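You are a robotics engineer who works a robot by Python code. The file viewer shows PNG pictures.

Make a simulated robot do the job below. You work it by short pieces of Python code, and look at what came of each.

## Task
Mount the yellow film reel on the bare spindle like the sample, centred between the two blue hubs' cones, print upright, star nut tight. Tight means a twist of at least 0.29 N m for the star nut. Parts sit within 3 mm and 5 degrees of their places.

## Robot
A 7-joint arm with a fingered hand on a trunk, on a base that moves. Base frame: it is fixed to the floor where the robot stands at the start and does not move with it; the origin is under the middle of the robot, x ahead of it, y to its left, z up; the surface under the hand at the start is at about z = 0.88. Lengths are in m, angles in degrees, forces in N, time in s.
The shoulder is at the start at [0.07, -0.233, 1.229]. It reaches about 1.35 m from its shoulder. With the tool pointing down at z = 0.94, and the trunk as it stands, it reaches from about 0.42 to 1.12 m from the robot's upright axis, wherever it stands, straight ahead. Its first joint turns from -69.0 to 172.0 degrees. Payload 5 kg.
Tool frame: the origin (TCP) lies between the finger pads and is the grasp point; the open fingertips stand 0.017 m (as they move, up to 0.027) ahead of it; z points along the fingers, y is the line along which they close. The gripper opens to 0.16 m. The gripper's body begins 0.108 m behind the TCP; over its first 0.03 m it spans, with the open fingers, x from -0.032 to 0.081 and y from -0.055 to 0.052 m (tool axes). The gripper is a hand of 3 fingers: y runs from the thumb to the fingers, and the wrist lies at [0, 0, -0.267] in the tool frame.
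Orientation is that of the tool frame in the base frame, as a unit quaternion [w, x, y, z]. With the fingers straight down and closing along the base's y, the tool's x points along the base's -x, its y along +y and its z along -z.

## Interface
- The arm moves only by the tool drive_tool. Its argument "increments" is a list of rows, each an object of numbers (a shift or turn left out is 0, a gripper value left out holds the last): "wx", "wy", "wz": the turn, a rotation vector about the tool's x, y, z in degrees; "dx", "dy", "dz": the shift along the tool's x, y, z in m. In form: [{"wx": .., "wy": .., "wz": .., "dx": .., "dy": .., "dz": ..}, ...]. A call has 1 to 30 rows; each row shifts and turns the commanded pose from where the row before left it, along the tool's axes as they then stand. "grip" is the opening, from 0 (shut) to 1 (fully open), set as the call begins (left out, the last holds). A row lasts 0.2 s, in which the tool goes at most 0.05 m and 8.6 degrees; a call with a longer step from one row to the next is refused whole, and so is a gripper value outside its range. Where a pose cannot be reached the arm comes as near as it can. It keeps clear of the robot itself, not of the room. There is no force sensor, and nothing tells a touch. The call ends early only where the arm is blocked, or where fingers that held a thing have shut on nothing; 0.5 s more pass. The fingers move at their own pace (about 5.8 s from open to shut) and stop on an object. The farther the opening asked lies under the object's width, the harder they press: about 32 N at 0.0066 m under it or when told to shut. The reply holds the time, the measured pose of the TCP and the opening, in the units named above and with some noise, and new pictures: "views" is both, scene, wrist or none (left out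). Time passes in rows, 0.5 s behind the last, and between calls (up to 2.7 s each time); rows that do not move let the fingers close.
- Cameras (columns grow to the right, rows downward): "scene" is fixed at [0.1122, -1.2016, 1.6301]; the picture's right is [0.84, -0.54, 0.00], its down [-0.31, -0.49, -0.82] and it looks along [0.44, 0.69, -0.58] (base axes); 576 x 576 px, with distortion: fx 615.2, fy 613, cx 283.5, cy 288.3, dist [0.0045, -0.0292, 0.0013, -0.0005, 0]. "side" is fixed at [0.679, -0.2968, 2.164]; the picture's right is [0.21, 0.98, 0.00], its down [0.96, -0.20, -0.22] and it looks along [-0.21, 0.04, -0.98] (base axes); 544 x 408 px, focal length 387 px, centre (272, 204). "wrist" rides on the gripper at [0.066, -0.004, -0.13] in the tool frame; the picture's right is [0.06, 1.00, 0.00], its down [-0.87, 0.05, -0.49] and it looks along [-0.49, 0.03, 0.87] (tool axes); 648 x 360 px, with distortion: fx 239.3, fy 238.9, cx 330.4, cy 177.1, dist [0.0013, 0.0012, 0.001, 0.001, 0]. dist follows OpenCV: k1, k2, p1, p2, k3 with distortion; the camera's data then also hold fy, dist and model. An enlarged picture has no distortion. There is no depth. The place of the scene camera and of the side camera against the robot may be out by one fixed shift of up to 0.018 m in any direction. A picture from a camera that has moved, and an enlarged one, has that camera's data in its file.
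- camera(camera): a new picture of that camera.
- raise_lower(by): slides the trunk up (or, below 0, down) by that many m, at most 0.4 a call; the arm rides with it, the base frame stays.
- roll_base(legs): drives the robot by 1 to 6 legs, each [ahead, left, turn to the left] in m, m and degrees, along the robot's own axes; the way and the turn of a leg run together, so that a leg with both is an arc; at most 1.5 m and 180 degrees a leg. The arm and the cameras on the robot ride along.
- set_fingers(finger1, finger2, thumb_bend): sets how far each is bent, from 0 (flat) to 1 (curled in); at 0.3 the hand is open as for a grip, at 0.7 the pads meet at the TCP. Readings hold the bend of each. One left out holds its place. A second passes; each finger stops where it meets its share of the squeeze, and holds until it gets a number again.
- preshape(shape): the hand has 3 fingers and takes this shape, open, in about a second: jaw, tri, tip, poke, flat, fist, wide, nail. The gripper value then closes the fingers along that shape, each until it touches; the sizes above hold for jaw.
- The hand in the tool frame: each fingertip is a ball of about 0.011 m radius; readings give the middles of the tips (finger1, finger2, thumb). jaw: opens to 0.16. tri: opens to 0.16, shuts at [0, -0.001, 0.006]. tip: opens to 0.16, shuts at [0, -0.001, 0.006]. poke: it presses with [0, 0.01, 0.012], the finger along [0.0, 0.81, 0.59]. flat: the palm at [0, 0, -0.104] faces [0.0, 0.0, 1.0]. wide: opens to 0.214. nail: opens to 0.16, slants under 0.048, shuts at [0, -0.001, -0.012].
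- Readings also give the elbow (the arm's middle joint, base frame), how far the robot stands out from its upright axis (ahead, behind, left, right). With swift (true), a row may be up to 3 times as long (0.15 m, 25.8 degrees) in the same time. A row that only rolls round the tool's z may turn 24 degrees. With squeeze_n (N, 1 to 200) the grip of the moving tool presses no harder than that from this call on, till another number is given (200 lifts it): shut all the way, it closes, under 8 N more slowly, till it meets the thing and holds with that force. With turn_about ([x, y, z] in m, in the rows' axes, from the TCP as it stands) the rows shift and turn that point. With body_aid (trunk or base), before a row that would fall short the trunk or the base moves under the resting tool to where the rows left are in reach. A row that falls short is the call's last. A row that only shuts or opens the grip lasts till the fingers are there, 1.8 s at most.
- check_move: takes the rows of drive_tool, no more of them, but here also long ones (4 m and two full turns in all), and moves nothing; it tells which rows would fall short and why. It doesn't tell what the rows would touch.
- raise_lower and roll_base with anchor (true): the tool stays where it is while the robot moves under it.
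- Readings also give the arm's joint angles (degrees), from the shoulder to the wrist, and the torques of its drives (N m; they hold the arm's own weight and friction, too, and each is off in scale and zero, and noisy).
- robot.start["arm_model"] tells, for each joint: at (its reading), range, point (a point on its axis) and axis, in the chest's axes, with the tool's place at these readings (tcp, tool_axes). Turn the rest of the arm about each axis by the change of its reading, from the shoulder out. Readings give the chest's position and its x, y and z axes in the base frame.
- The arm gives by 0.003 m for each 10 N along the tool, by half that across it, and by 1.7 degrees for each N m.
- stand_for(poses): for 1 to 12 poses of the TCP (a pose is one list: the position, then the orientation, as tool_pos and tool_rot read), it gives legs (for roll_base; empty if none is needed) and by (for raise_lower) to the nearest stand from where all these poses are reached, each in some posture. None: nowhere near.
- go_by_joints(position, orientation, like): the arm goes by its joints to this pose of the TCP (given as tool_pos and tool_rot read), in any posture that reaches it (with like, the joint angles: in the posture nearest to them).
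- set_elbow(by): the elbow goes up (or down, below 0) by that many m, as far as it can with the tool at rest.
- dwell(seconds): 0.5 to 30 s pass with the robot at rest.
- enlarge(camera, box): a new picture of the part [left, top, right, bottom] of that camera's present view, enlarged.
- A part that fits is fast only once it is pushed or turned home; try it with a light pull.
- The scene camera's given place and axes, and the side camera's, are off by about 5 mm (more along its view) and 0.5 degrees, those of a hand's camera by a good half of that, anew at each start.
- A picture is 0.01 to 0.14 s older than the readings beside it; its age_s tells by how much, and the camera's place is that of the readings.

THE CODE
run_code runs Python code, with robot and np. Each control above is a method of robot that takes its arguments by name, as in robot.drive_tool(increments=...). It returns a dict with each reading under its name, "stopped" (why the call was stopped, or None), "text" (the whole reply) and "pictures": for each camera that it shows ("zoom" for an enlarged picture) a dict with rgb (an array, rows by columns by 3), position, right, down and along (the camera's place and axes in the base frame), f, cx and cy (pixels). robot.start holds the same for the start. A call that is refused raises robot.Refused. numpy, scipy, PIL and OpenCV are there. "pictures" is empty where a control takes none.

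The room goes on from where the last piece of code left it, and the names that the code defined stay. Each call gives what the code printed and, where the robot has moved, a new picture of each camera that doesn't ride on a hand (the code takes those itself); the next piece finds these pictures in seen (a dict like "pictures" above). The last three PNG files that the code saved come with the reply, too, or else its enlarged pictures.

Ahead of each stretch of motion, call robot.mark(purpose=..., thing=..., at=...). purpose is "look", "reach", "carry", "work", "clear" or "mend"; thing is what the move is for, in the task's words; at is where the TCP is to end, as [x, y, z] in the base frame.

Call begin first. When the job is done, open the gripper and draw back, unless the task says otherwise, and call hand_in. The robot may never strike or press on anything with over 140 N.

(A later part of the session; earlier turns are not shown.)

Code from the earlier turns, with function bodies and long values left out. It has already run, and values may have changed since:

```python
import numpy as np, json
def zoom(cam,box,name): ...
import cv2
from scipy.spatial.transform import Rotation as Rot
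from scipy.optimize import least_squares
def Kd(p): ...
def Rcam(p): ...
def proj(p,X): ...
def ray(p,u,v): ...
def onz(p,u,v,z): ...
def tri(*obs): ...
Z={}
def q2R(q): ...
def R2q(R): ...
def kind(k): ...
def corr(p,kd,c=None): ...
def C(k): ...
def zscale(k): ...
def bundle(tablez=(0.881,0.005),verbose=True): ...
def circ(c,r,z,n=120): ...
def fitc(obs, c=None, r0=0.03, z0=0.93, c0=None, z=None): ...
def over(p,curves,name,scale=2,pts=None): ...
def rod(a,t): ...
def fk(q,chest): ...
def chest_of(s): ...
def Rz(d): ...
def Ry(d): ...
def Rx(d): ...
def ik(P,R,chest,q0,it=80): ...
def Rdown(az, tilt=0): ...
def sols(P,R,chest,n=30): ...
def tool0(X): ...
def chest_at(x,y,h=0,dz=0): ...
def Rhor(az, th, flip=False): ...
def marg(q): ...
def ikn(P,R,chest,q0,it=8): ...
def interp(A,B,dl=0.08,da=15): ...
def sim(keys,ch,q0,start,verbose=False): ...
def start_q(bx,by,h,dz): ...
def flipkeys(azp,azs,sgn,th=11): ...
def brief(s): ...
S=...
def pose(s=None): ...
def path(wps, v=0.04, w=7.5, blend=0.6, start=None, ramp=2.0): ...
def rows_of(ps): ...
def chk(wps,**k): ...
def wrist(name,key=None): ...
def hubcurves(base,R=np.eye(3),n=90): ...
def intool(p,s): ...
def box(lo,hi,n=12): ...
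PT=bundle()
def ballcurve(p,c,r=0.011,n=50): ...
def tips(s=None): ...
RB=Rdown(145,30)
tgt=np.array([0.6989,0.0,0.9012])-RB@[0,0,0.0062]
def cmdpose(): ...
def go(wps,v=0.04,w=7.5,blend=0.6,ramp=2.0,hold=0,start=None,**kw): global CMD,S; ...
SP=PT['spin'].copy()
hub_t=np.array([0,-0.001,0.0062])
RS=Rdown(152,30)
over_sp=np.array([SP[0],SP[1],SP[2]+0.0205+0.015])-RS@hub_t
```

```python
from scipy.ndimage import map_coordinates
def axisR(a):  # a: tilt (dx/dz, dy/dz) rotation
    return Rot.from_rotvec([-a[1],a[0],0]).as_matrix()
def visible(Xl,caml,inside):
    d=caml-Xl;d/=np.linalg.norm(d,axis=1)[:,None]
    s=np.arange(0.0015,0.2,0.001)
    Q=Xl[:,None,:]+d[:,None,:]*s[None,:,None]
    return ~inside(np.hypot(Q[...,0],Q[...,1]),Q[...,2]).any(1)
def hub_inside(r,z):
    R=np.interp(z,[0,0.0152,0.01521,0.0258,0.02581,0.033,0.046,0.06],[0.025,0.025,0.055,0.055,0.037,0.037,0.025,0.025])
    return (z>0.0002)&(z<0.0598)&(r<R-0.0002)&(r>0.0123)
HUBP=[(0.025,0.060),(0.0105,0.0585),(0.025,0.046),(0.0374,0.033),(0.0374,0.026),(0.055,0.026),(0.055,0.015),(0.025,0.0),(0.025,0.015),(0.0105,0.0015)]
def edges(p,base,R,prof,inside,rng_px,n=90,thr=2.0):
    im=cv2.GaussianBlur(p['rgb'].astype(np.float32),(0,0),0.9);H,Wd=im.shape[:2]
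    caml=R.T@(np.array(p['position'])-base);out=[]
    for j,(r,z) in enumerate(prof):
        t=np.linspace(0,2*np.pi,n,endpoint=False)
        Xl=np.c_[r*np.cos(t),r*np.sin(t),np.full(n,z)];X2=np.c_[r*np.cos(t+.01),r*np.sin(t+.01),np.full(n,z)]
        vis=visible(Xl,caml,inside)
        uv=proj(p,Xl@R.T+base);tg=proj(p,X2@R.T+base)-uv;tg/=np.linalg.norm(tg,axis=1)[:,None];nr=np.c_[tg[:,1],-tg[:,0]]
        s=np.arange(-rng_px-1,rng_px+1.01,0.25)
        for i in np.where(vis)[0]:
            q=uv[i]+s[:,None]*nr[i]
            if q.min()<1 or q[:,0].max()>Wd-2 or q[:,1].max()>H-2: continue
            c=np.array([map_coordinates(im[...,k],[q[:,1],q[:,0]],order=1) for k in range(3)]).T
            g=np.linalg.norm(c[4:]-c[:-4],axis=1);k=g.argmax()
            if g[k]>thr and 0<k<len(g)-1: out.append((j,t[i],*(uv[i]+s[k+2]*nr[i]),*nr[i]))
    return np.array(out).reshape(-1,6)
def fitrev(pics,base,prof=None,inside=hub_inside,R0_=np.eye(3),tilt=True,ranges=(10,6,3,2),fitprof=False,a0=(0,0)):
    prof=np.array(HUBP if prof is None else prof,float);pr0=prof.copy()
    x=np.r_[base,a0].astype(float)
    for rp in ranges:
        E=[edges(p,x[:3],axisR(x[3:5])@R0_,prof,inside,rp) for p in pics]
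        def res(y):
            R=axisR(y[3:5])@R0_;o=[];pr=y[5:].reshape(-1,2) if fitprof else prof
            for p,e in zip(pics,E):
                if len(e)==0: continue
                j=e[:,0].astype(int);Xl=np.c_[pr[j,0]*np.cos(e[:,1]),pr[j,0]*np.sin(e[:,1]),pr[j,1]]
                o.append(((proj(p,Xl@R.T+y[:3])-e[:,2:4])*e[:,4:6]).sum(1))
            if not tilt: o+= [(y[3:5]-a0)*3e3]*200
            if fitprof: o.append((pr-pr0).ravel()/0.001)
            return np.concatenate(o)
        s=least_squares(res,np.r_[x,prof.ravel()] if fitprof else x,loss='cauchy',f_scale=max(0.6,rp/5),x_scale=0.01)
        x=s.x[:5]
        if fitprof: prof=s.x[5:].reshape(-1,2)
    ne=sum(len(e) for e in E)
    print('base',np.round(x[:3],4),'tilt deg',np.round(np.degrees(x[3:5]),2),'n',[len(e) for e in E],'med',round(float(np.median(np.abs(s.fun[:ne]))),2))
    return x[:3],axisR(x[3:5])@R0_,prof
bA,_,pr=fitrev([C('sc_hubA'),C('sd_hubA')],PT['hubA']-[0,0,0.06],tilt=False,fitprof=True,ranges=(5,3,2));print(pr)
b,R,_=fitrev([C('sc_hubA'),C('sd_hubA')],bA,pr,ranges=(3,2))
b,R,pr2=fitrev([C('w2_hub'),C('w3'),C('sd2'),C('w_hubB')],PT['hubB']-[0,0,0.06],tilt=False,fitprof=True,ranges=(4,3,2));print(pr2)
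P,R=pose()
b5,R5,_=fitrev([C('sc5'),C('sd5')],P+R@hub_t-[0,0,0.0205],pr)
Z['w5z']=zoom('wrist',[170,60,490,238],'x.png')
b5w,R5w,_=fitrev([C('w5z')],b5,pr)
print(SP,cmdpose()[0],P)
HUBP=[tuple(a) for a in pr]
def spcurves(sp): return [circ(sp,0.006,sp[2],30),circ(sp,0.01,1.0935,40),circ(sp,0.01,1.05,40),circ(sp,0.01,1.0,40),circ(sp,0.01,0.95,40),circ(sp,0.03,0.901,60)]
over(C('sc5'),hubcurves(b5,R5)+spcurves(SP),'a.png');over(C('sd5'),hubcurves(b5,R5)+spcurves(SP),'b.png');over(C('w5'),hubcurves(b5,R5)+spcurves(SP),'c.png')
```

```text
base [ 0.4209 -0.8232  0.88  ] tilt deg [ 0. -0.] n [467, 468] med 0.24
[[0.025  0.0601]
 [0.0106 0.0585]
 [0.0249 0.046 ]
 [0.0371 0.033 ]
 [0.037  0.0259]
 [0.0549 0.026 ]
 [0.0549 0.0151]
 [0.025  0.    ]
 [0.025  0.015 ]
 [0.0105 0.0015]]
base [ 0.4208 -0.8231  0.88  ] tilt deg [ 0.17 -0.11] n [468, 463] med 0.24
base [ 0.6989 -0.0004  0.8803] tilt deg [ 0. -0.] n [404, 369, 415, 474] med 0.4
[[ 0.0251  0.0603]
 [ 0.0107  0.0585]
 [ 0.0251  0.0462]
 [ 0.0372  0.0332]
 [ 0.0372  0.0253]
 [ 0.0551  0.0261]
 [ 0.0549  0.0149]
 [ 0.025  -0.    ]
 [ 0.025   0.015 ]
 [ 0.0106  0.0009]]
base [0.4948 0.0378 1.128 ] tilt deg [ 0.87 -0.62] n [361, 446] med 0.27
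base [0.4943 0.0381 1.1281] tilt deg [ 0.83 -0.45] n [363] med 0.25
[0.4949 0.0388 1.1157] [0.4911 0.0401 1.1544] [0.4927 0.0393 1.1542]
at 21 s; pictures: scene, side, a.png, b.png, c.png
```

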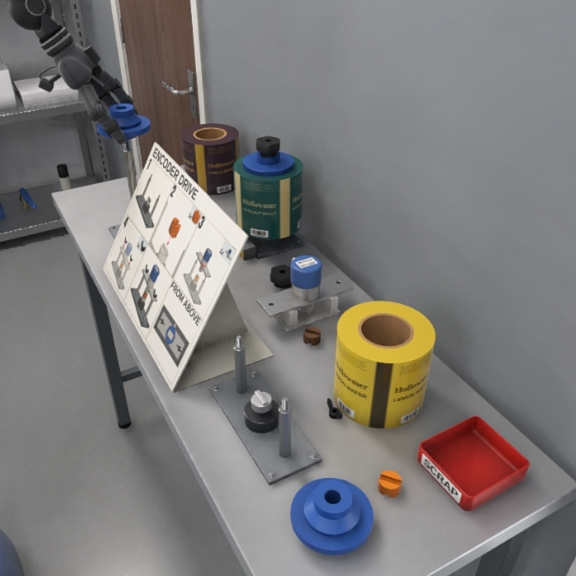

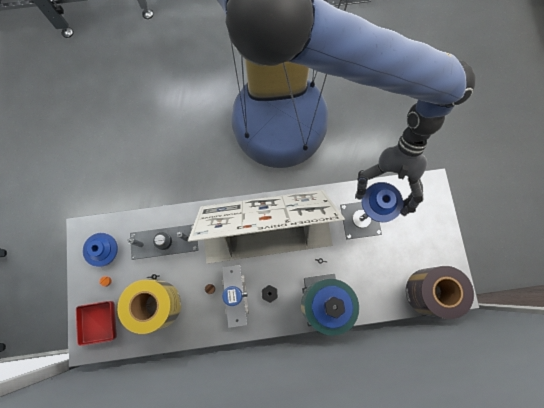

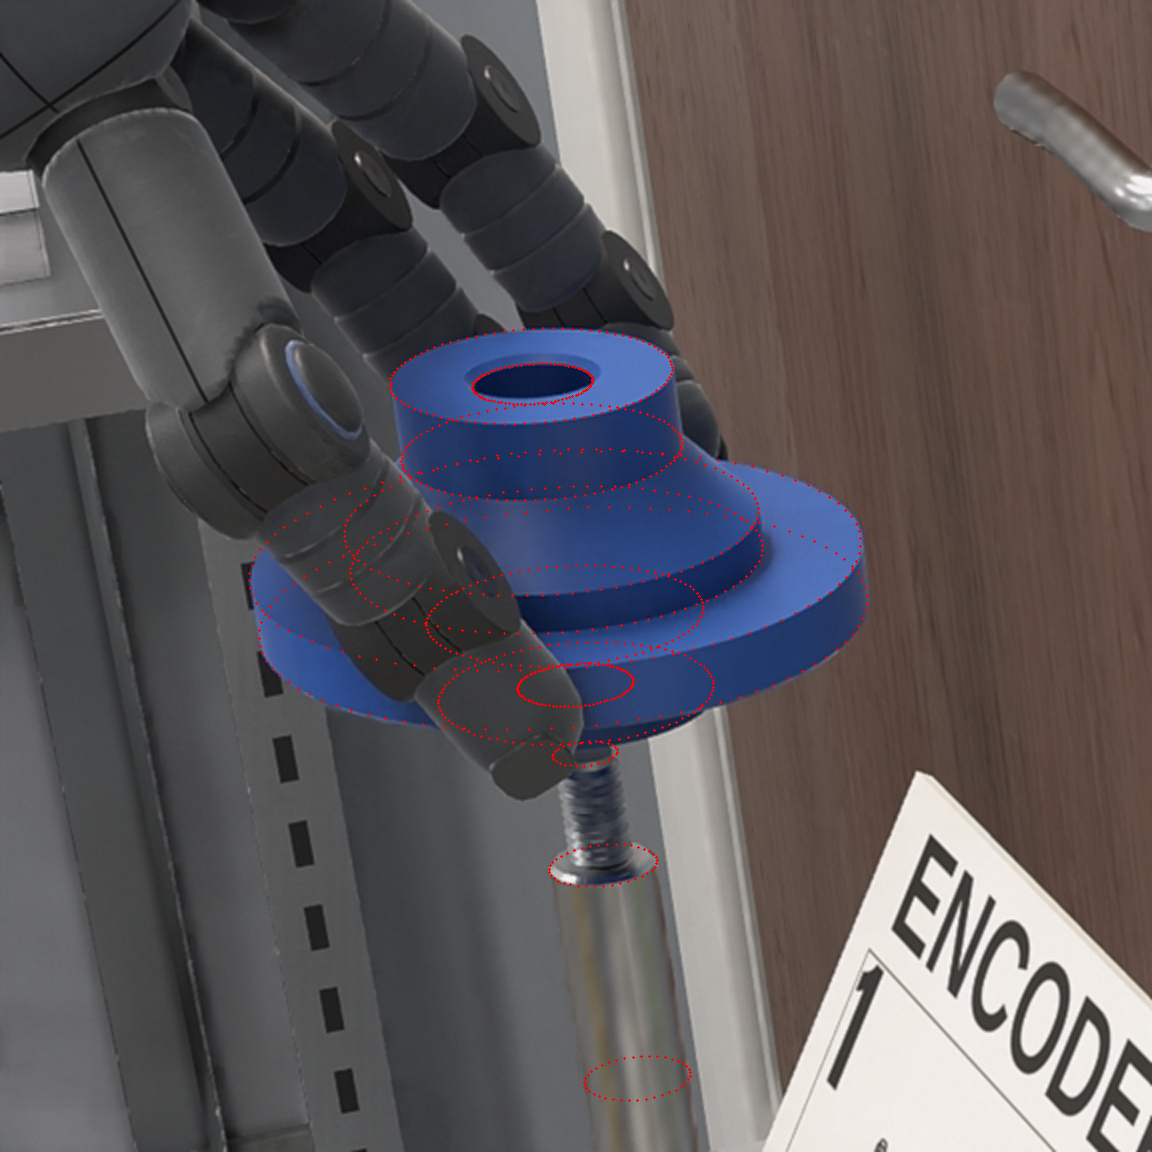

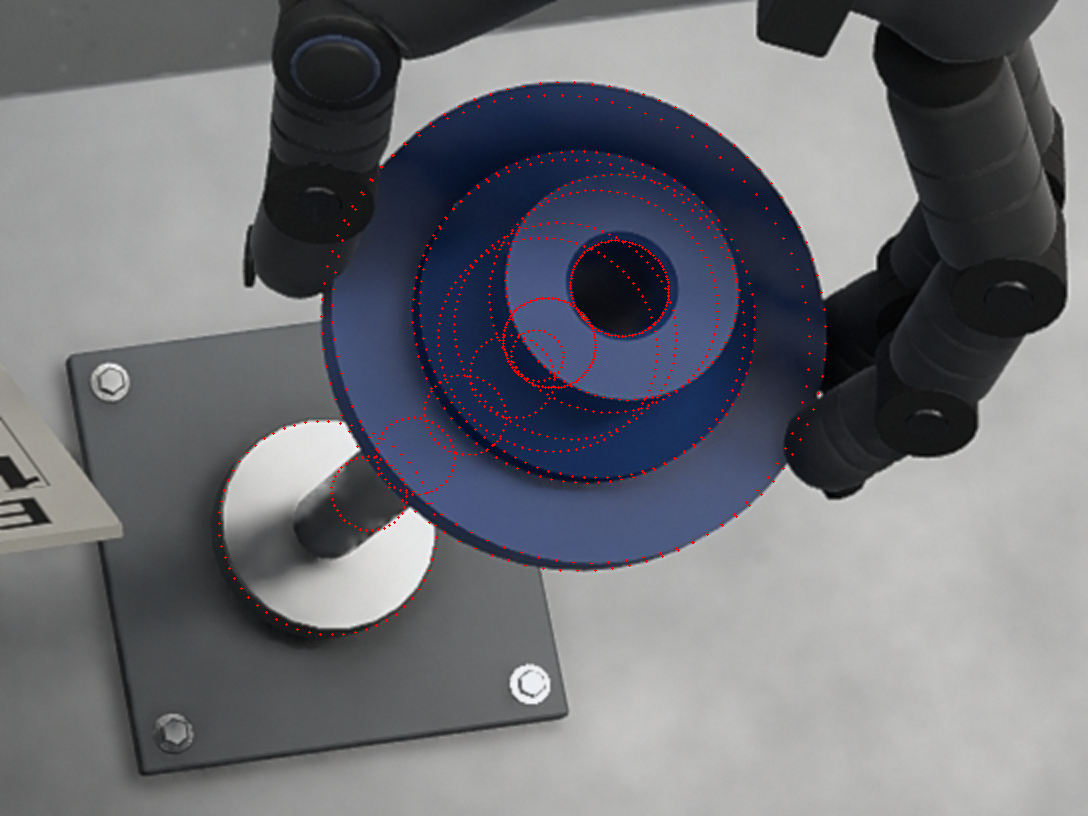

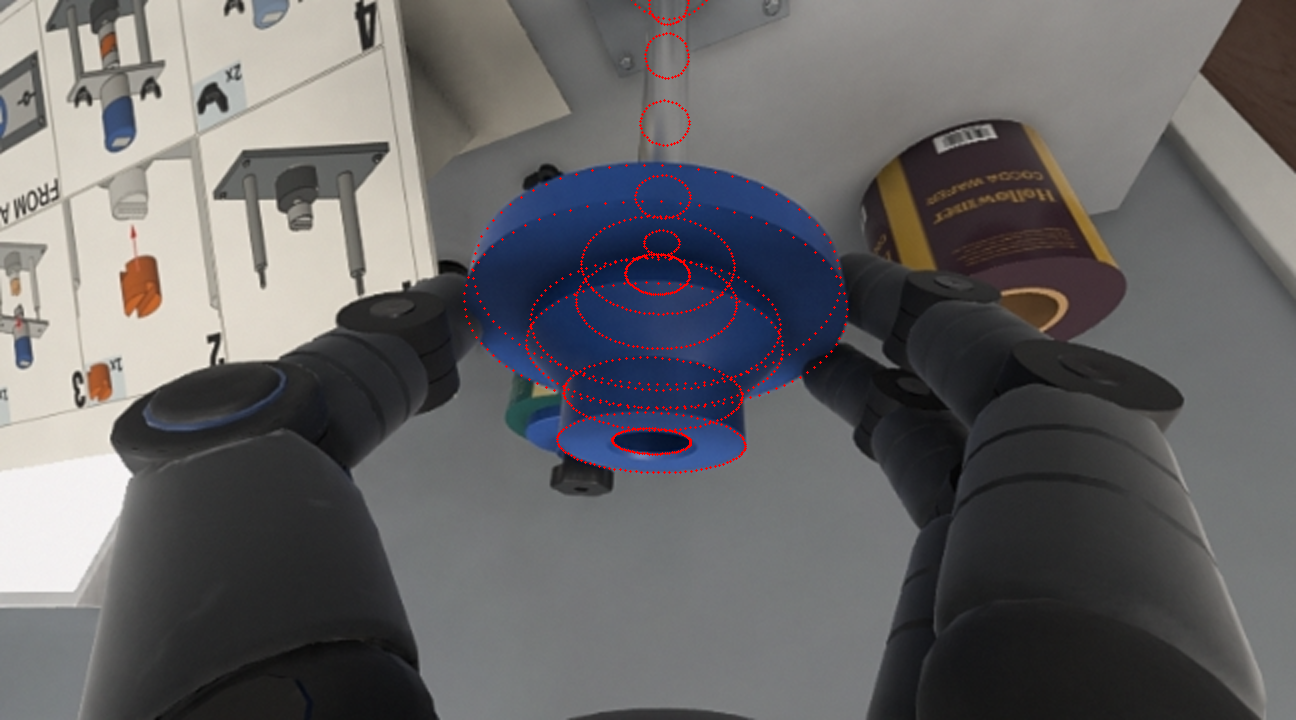

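```python
def cmdfull():
    def T(row):
        t=robot.check_move(increments=[row])['text'];i=t.index('fingertips at the last pose')
        return np.array(json.loads(t[t.index('[[',i):t.index(']]',i)+2]))
    L=0.25;cols=[];m=[]
    for k in('dx','dy','dz'):
        a,b=T({k:L}),T({k:-L});cols.append((a-b).mean(0)/(2*L));m+=[a.mean(0),b.mean(0)]
    u,s,vt=np.linalg.svd(np.array(cols).T);Rc=u@vt
    Pc=np.mean(m,0)-Rc@np.mean(S['fingertips'],0)
    P,R=pose();print('meas-cmd mm',np.round((P-Pc)*1000,1),'deg',np.round(np.degrees(Rot.from_matrix(R@Rc.T).as_rotvec()),2),'sv',np.round(s,3))
    return Pc,Rc
Pc,Rc=cmdfull()
def align(axis,to=(0,0,1)):
    v=np.cross(axis,to);n=np.linalg.norm(v)
    return Rot.from_rotvec(v/max(n,1e-12)*np.arctan2(n,np.dot(axis,to))).as_matrix()
P,R=pose()
bm=(b5+b5w)/2;am=(R5[:,2]+R5w[:,2])/2
b_t=R.T@(bm-P);a_t=R.T@am
RS2=align(am)@R
SPxy=np.array([0.4947,0.0386])
def hubpose(z): return np.r_[SPxy,z]-RS2@b_t,RS2
print(b_t,a_t,hubpose(1.128)[0]-P)
```

```text
meas-cmd mm [ 1.5 -0.8 -0.2] deg [-0.05 -0.12 -0.05] sv [1.001 1.    0.999]
[ 0.0113 -0.0004  0.0237] [-0.5209  0.0027 -0.8536] [-0.0003  0.0009 -0.0001]
at 21 s; pictures: scene, side
```

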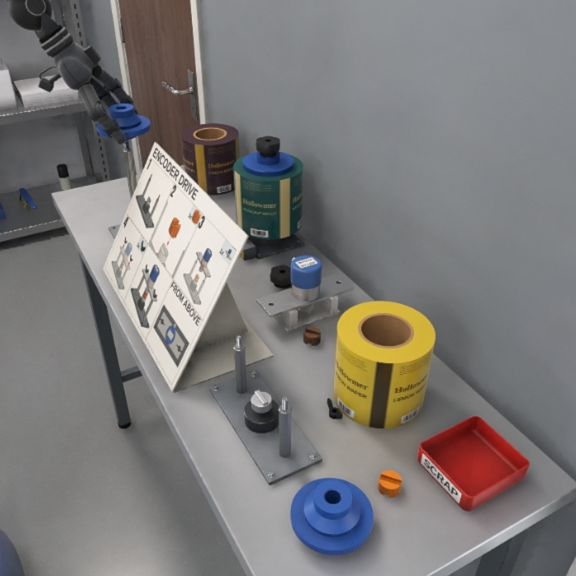

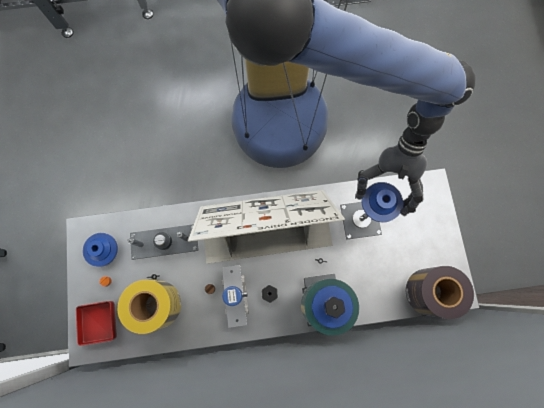

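```python
go([hubpose(1.108),hubpose(1.078)],v=0.01,ramp=1,start=pose())
def look3(tag,sdbox,scbox,wbox=(170,60,490,238)):
    Z['w'+tag]=zoom('wrist',list(wbox),'a.png');Z['sd'+tag]=zoom('side',sdbox,'b.png');Z['sc'+tag]=zoom('scene',scbox,'c.png')
look3('6',[335,175,425,243],[80,100,180,200])
P,R=pose();print('pred',P+R@b_t,np.degrees(R@a_t))
b6,R6,_=fitrev([C('sc6'),C('sd6')],P+R@b_t)
b6w,R6w,_=fitrev([C('w6')],P+R@b_t)
```

```text
7 rows; err mm [-0.3  1.4  1.7] deg [ 0.26  0.06 -0.14]
{'stopped': None, 'time_s': 22.4, 'tool_pos': [0.4921, 0.0416, 1.1058], 'tool_rot': [0.262, 0.233, 0.935, -0.062], 'gripper_width': 0.0975, 'bend': [0.46, 0.45, 0.46], 'fingertips': [[0.0148, 0.0592, 0.0066], [-0.015, 0.0599, 0.0055], [-0.0003, -0.063, 0.0042]], 'joint angles': [107.3, -10.4, -123.7, 96.7, -71.1, -12.0, 129.1], 'joint torques': [43.93, 6.15, 14.33, -6.07, -1.73, 0.19, -0.42], 'elbow': [0.309, -0.2128, 1.6707], 'robot x, y, heading': [-0.2766, -0.0613, -5.1]}
pred [0.4943 0.0401 1.0797] [ 0.0592 -0.2567 57.2951]
base [0.4937 0.0384 1.08  ] tilt deg [-0.27  0.06] n [361, 451] med 0.26
base [0.4942 0.0378 1.0794] tilt deg [-0.4   0.25] n [366] med 0.24
at 22 s; pictures: scene, side, a.png, b.png, c.png
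```

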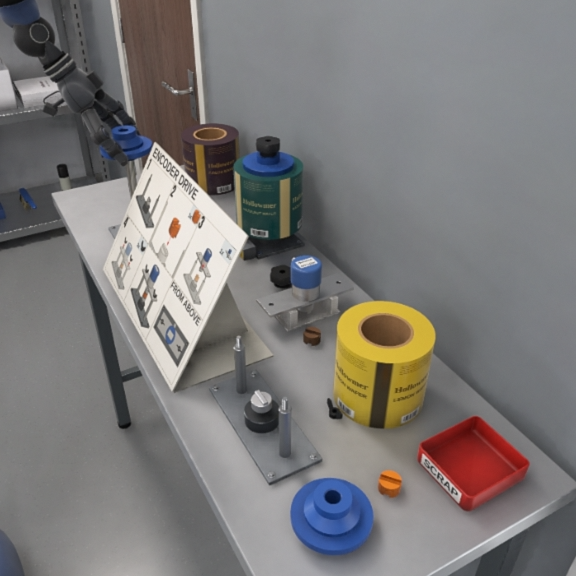

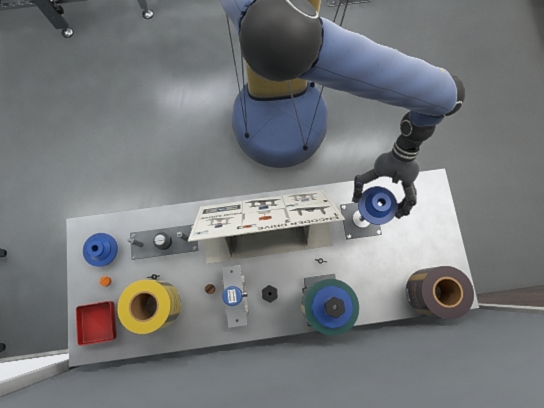

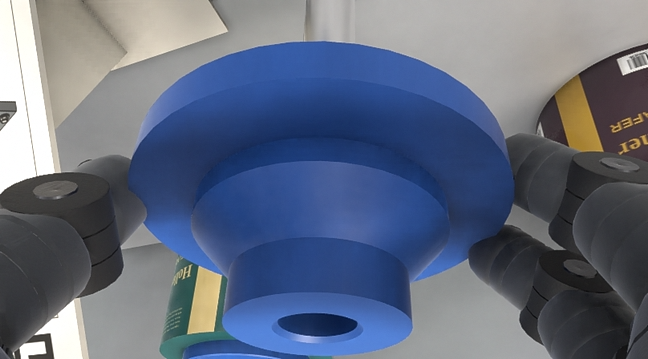

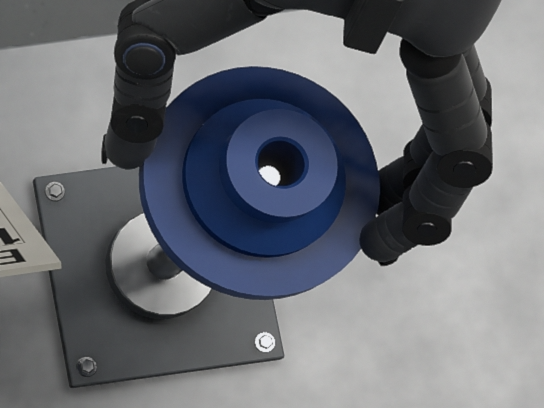

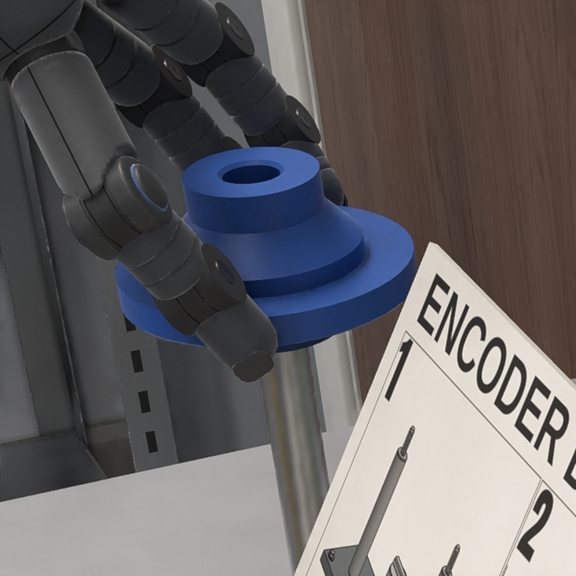

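```python
go([hubpose(1.06),hubpose(0.9015)],v=0.02,ramp=2,start=pose())
look3('7',[325,180,415,248],[80,130,200,250])
P,R=pose();print('pred',P+R@b_t,np.degrees(R@a_t))
b7w,R7w,_=fitrev([C('w7')],P+R@b_t)
b7,R7,_=fitrev([C('w7'),C('sd7')],P+R@b_t)
```

```text
11 rows; err mm [-0.9 -0.3  0.4] deg [-0.05 -0.09  0.38]
{'stopped': None, 'time_s': 24.8, 'tool_pos': [0.4915, 0.0399, 0.928], 'tool_rot': [0.264, 0.228, 0.935, -0.063], 'gripper_width': 0.0982, 'bend': [0.45, 0.45, 0.46], 'fingertips': [[0.0148, 0.0605, 0.0057], [-0.0144, 0.0599, 0.0071], [0.0004, -0.0618, 0.0052]], 'joint angles': [89.7, -11.1, -127.3, 85.9, -69.6, -25.2, 123.7], 'joint torques': [42.96, -0.71, 13.13, -3.49, -1.21, 0.47, -0.6], 'elbow': [0.3257, -0.2083, 1.5057], 'robot x, y, heading': [-0.2766, -0.0614, -5.1]}
pred [0.4938 0.0383 0.9019] [-0.0919  0.0537 57.2956]
base [0.4929 0.0383 0.9036] tilt deg [ 0.11 -0.06] n [337] med 0.25
base [0.4931 0.0383 0.9036] tilt deg [ 0.04 -0.05] n [332, 376] med 0.48
at 25 s; pictures: scene, side, a.png, b.png, c.png
```

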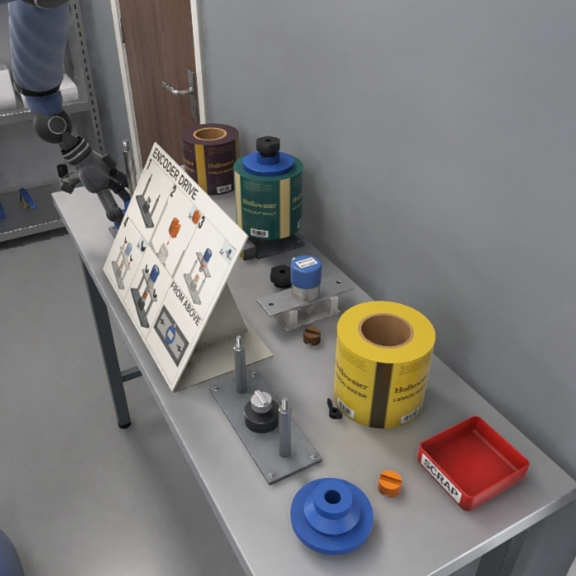

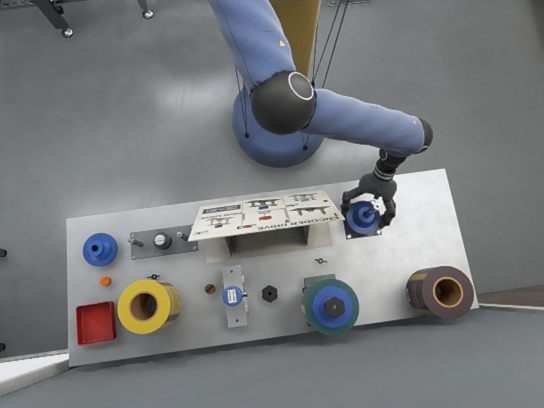

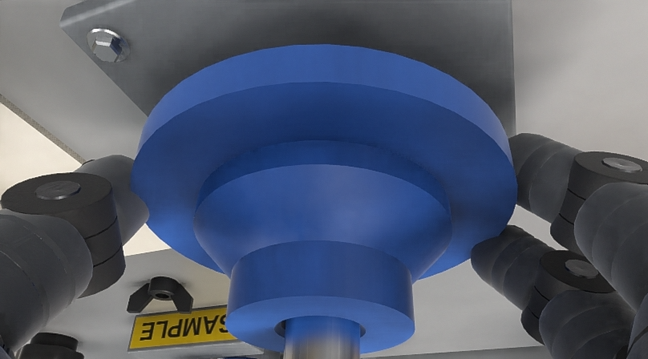

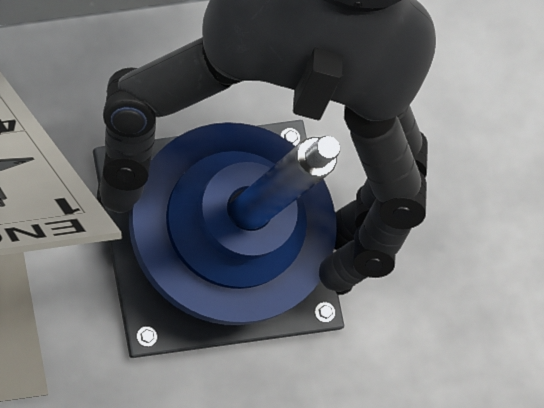

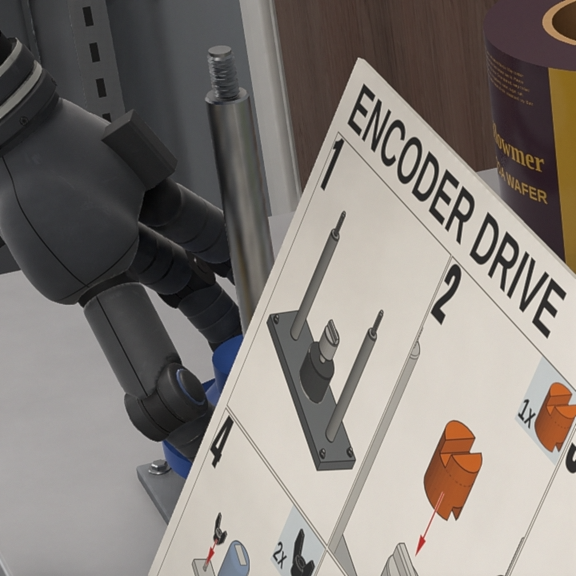

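```python
REELP=[(0.075,0.140),(0.0431,0.140),(0.0381,0.140),(0.075,0.0),(0.0381,0.0)]
def reel_inside(r,z): return (z>0.0003)&(z<0.137)&(r<0.0745)&(r>0.0386)
rb,_,rpr=fitrev([C('sc_reel'),C('sd_reel')],[0.6314,-0.669,0.88],REELP,reel_inside,tilt=False,fitprof=True,ranges=(6,4,2));print(rpr)
RR=Rdown(140,0)
reel_top=rb[2]+rpr[0,1]
rt=np.array([rb[0],rb[1],reel_top-0.012])+RR@[0,0.001,0]
P,R=pose()
wp=[(P+[-0.012,0.010,0.05],R),(P+[-0.012,0.012,0.23],Rdown(150,24)),([0.55,-0.08,1.235],Rdown(146,10)),([0.62,-0.52,1.20],RR),(rt+[0,0,0.09],RR),(rt+[0,0,0.05],RR)]
chk(wp+[(rt,RR)],v=0.048)
chk(wp+[(rt+[0,0.03,0.31],RR),([0.495,0.038,1.31],RR),([0.495,0.038,1.05],RR)],v=0.09,w=15)
```

```text
base [ 0.6312 -0.6691  0.8787] tilt deg [ 0. -0.] n [312, 339] med 0.25
[[ 0.075   0.14  ]
 [ 0.043   0.14  ]
 [ 0.0379  0.14  ]
 [ 0.0753  0.0003]
 [ 0.0378 -0.0002]]
26 every row is in reach
fingertips at the last pose, as now bent (base frame): [[0.657, -0.614, 1.001], [0.68, -0.633, 1.0], [0.59, -0.717, 1.002]]
28 every row is in reach
fingertips at the last pose, as now bent (base frame): [[0.522, 0.092, 1.042], [0.545, 0.073, 1.041], [0.455, -0.01, 1.044]]
at 25 s; pictures: scene, side
```

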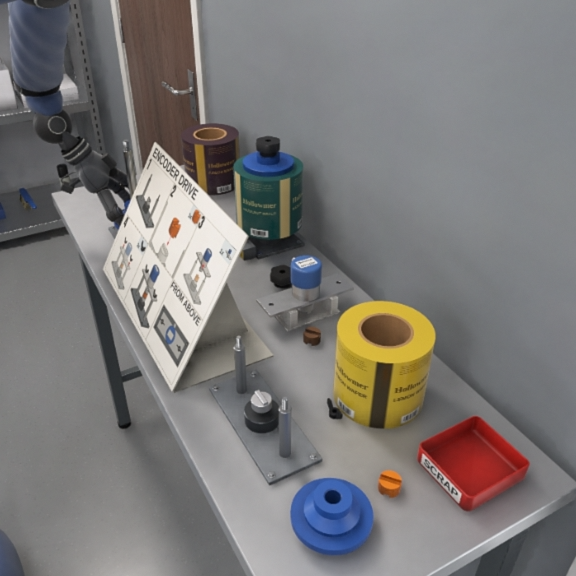

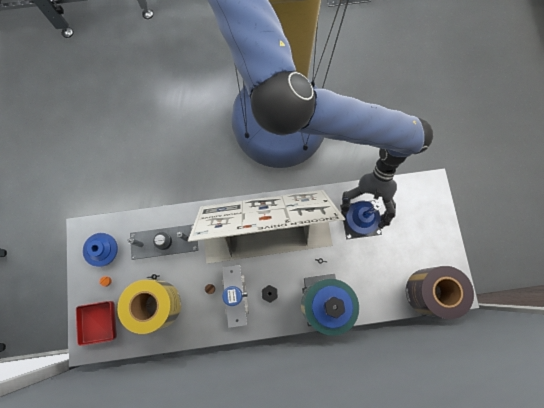

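```python
robot.mark(purpose='clear',thing='lower blue hub',at=[float(x) for x in wp[1][0]])
S=robot.drive_tool(increments=[{'dz':0.0}],grip=0.77);brief(S)
Z['w8']=zoom('wrist',[170,60,490,238],'x.png');Z['sd8']=zoom('side',[325,180,415,248],'x.png')
b8,_,_=fitrev([C('w8')],b7w)
robot.mark(purpose='reach',thing='yellow film reel',at=[float(x) for x in rt])
go(wp,v=0.046,grip=1.0,start=pose(),hold=1)
wrist('a.png','w9')
Z['sc9']=zoom('scene',[290,230,490,430],'b.png')
Z['sd9']=zoom('side',[325,180,415,248],'c.png')
fitrev([C('sd9')],b8,tilt=False)
```

```text
{'stopped': None, 'time_s': 26.2, 'tool_pos': [0.4901, 0.0384, 0.9269], 'tool_rot': [0.262, 0.227, 0.936, -0.064], 'gripper_width': 0.1235, 'bend': [0.39, 0.39, 0.39], 'fingertips': [[0.0143, 0.0724, 0.0059], [-0.0149, 0.0724, 0.0063], [-0.0002, -0.074, 0.0048]], 'joint angles': [89.6, -11.1, -127.4, 85.9, -69.6, -25.0, 123.5], 'joint torques': [45.71, -1.47, 14.23, -5.75, -1.22, -0.62, -0.51], 'elbow': [0.3229, -0.2095, 1.5026], 'robot x, y, heading': [-0.2767, -0.0614, -5.1]}
base [0.4943 0.0385 0.9033] tilt deg [ 0.19 -0.17] n [332] med 0.25
27 rows; err mm [-2.5  1.3  2.8] deg [-0.19 -0.18 -0.24]
{'stopped': None, 'time_s': 32.6, 'tool_pos': [0.6293, -0.6671, 1.0595], 'tool_rot': [0.002, 0.344, 0.939, -0.001], 'gripper_width': 0.1596, 'bend': [0.3, 0.3, 0.3], 'fingertips': [[0.0155, 0.0907, 0.0064], [-0.0146, 0.09, 0.0061], [0.0005, -0.0923, 0.0048]], 'joint angles': [97.1, 36.7, -124.9, 55.9, -66.6, 21.0, 57.2], 'joint torques': [51.97, -3.19, 13.09, -9.83, -0.14, 0.09, -0.43], 'elbow': [0.2075, -0.6463, 1.5611], 'robot x, y, heading': [-0.2766, -0.0614, -5.1]}
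base [0.494  0.0375 0.9063] tilt deg [ 0. -0.] n [398] med 0.25
at 33 s; pictures: scene, side, a.png, b.png, c.png
```

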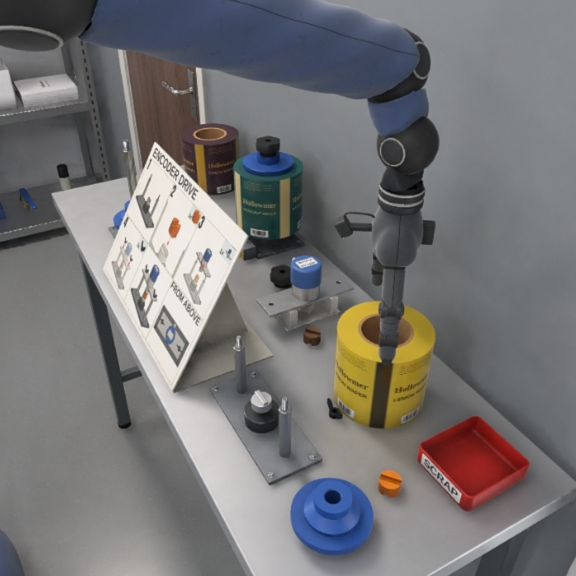

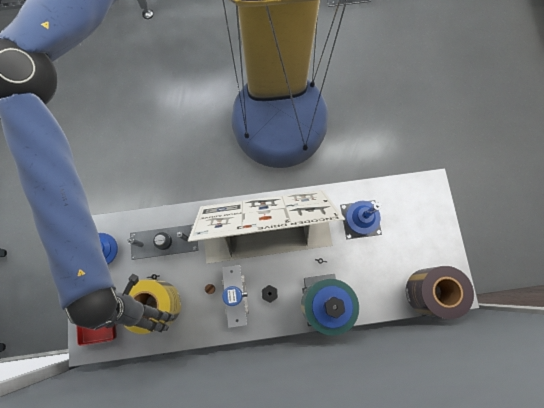

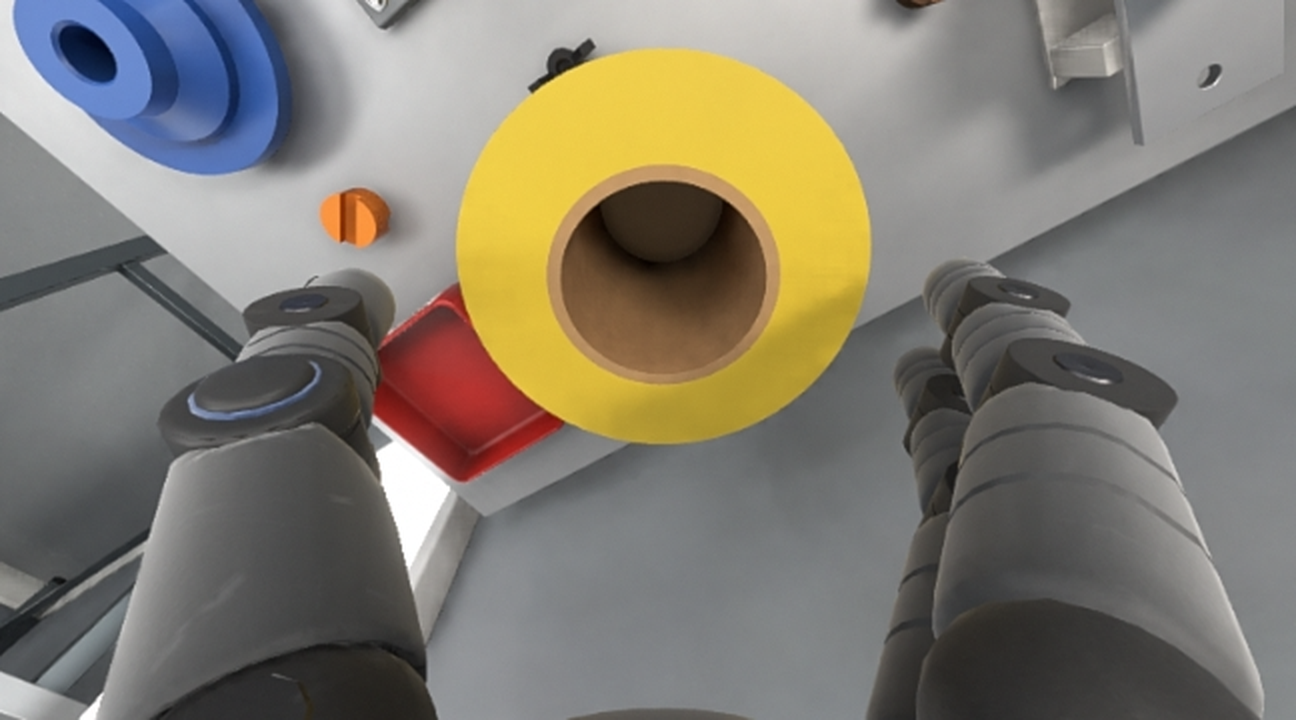

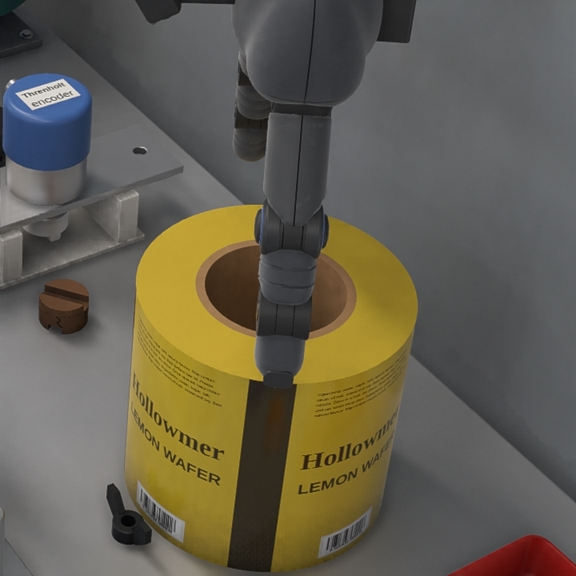

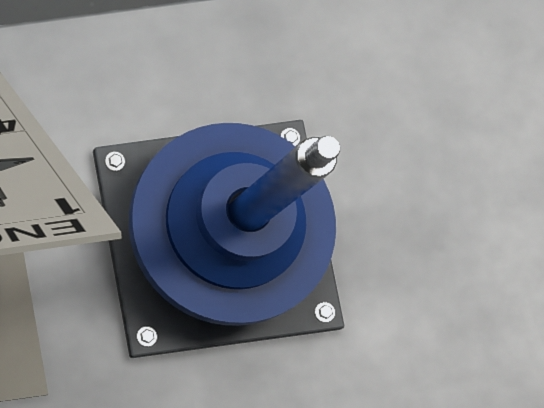

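```python
REELP=[(0.075,0.140),(0.043,0.140),(0.038,0.140),(0.075,0.0),(0.038,0.0)]
Z['w9z']=zoom('wrist',[120,5,540,238],'x.png')
rw,_,_=fitrev([C('w9z')],rb,REELP,reel_inside,tilt=False)
fitrev([C('sc9')],rb,REELP,reel_inside,tilt=False)
Z['w9a']=zoom('wrist',[0,0,200,111],'x.png')
fitrev([C('w9a')],bA,tilt=False)
FL=Rx(180)
bs,_,_=fitrev([C('sc_samp'),C('sd_hubB')],[0.7383,-0.1485,1.094],[(0.055,0.026),(0.055,0.015),(0.025,0.0),(0.025,0.015)],R0_=FL,tilt=False,ranges=(5,3,2))
fitrev([C('sc_samp'),C('sd_hubB')],[0.7383,-0.1485,0.928],[(0.075,0.14),(0.075,0.0)],reel_inside,tilt=False,ranges=(5,3,2))
Pc,Rc=cmdfull()
over(C('sc9'),[ballcurve(C('sc9'),c) for c in tips()]+[circ(rw,0.075,rw[2]+0.14)],'a.png')
```

```text
base [ 0.6309 -0.667   0.8808] tilt deg [ 0. -0.] n [317] med 0.24
base [ 0.6313 -0.6687  0.8782] tilt deg [ 0. -0.] n [285] med 0.25
base [ 0.421  -0.8211  0.8811] tilt deg [ 0. -0.] n [340] med 0.25
base [ 0.7377 -0.1486  1.0947] tilt deg [-0. -0.] n [247, 189] med 0.8
base [ 0.7379 -0.1485  0.9281] tilt deg [ 0. -0.] n [117, 119] med 0.46
meas-cmd mm [-0.2  1.5  1.7] deg [-0.06 -0.03  0.05] sv [1.    0.999 0.999]
at 33 s; pictures: scene, side, x.png, a.png
```

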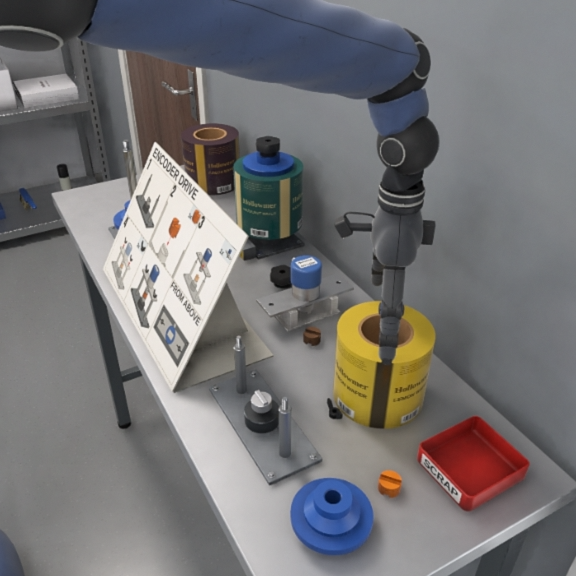

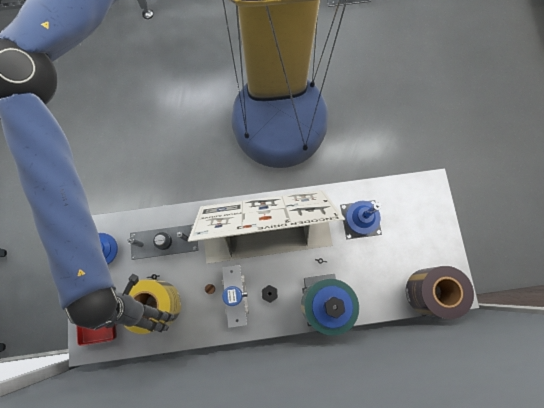

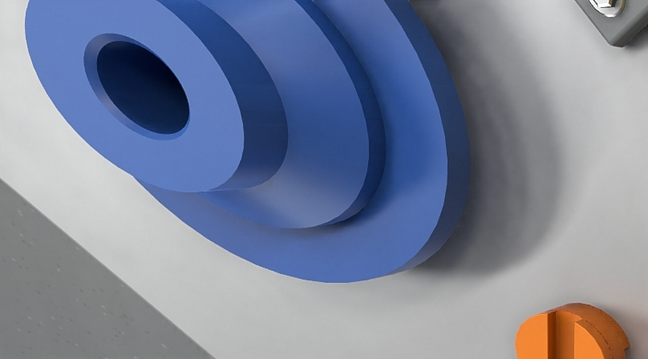

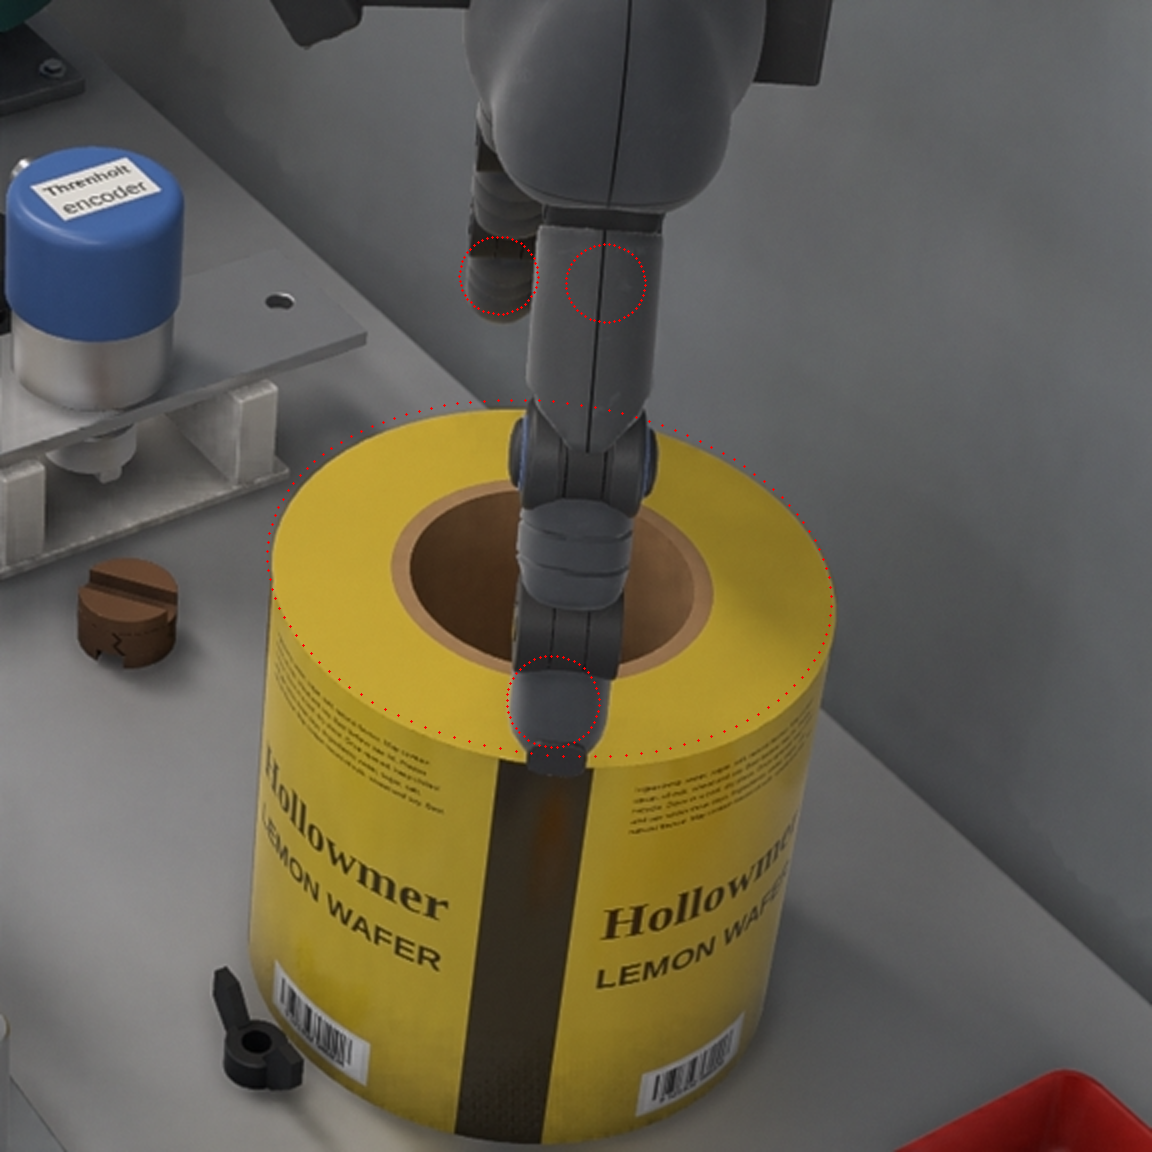

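```python
rt=np.array([rw[0],rw[1],rw[2]+0.14-0.014])+RR@[0,0.001,0]
go([(rt+[0,0,0.03],RR),(rt,RR)],v=0.015,ramp=1,start=pose())
wrist('a.png','w10')
Z['w10z']=zoom('wrist',[100,20,560,275],'x.png')
r10,_,_=fitrev([C('w10z')],rw,REELP,reel_inside,tilt=False)
P,R=pose();e=R.T@(r10+[0,0,0.14]-P);print(e)
if abs(e[0])<0.004 and abs(e[1])<0.004 and not S['stopped']:
    S=robot.drive_tool(increments=[{'dz':0.0}],grip=0.0,squeeze_n=200);brief(S)
    wrist('b.png','w11')
    Z['sc11']=zoom('scene',[290,230,490,430],'c.png')
```

```text
5 rows; err mm [ 1.3 -0.5 -1.4] deg [0.12 0.32 0.01]
{'stopped': None, 'time_s': 34.0, 'tool_pos': [0.6328, -0.6668, 1.0054], 'tool_rot': [-0.003, 0.342, 0.94, 0.0], 'gripper_width': 0.1596, 'bend': [0.3, 0.3, 0.3], 'fingertips': [[0.0155, 0.0907, 0.0064], [-0.0146, 0.09, 0.0061], [-0.0003, -0.0933, 0.0041]], 'joint angles': [92.4, 34.8, -124.3, 51.5, -64.3, 21.2, 55.9], 'joint torques': [53.25, -1.37, 12.46, -10.14, 0.14, 0.37, -0.41], 'elbow': [0.2215, -0.6325, 1.5256], 'robot x, y, heading': [-0.2766, -0.0614, -5.1]}
base [ 0.6319 -0.6666  0.8813] tilt deg [ 0. -0.] n [303] med 0.25
[ 0.0009 -0.0004 -0.0158]
{'stopped': None, 'time_s': 35.6, 'tool_pos': [0.6312, -0.667, 1.0043], 'tool_rot': [-0.002, 0.342, 0.94, 0.001], 'gripper_width': 0.1477, 'bend': [0.35, 0.35, 0.31], 'fingertips': [[0.0155, 0.0802, 0.0072], [-0.0147, 0.0797, 0.0063], [-0.0008, -0.0857, 0.0058]], 'joint angles': [92.4, 34.9, -124.3, 51.5, -64.2, 21.2, 55.9], 'joint torques': [52.93, -4.3, 14.74, -9.03, 1.21, 0.6, -0.47], 'elbow': [0.2228, -0.6328, 1.5236], 'robot x, y, heading': [-0.2767, -0.0614, -5.1]}
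at 36 s; pictures: scene, side, x.png, b.png, c.png
```

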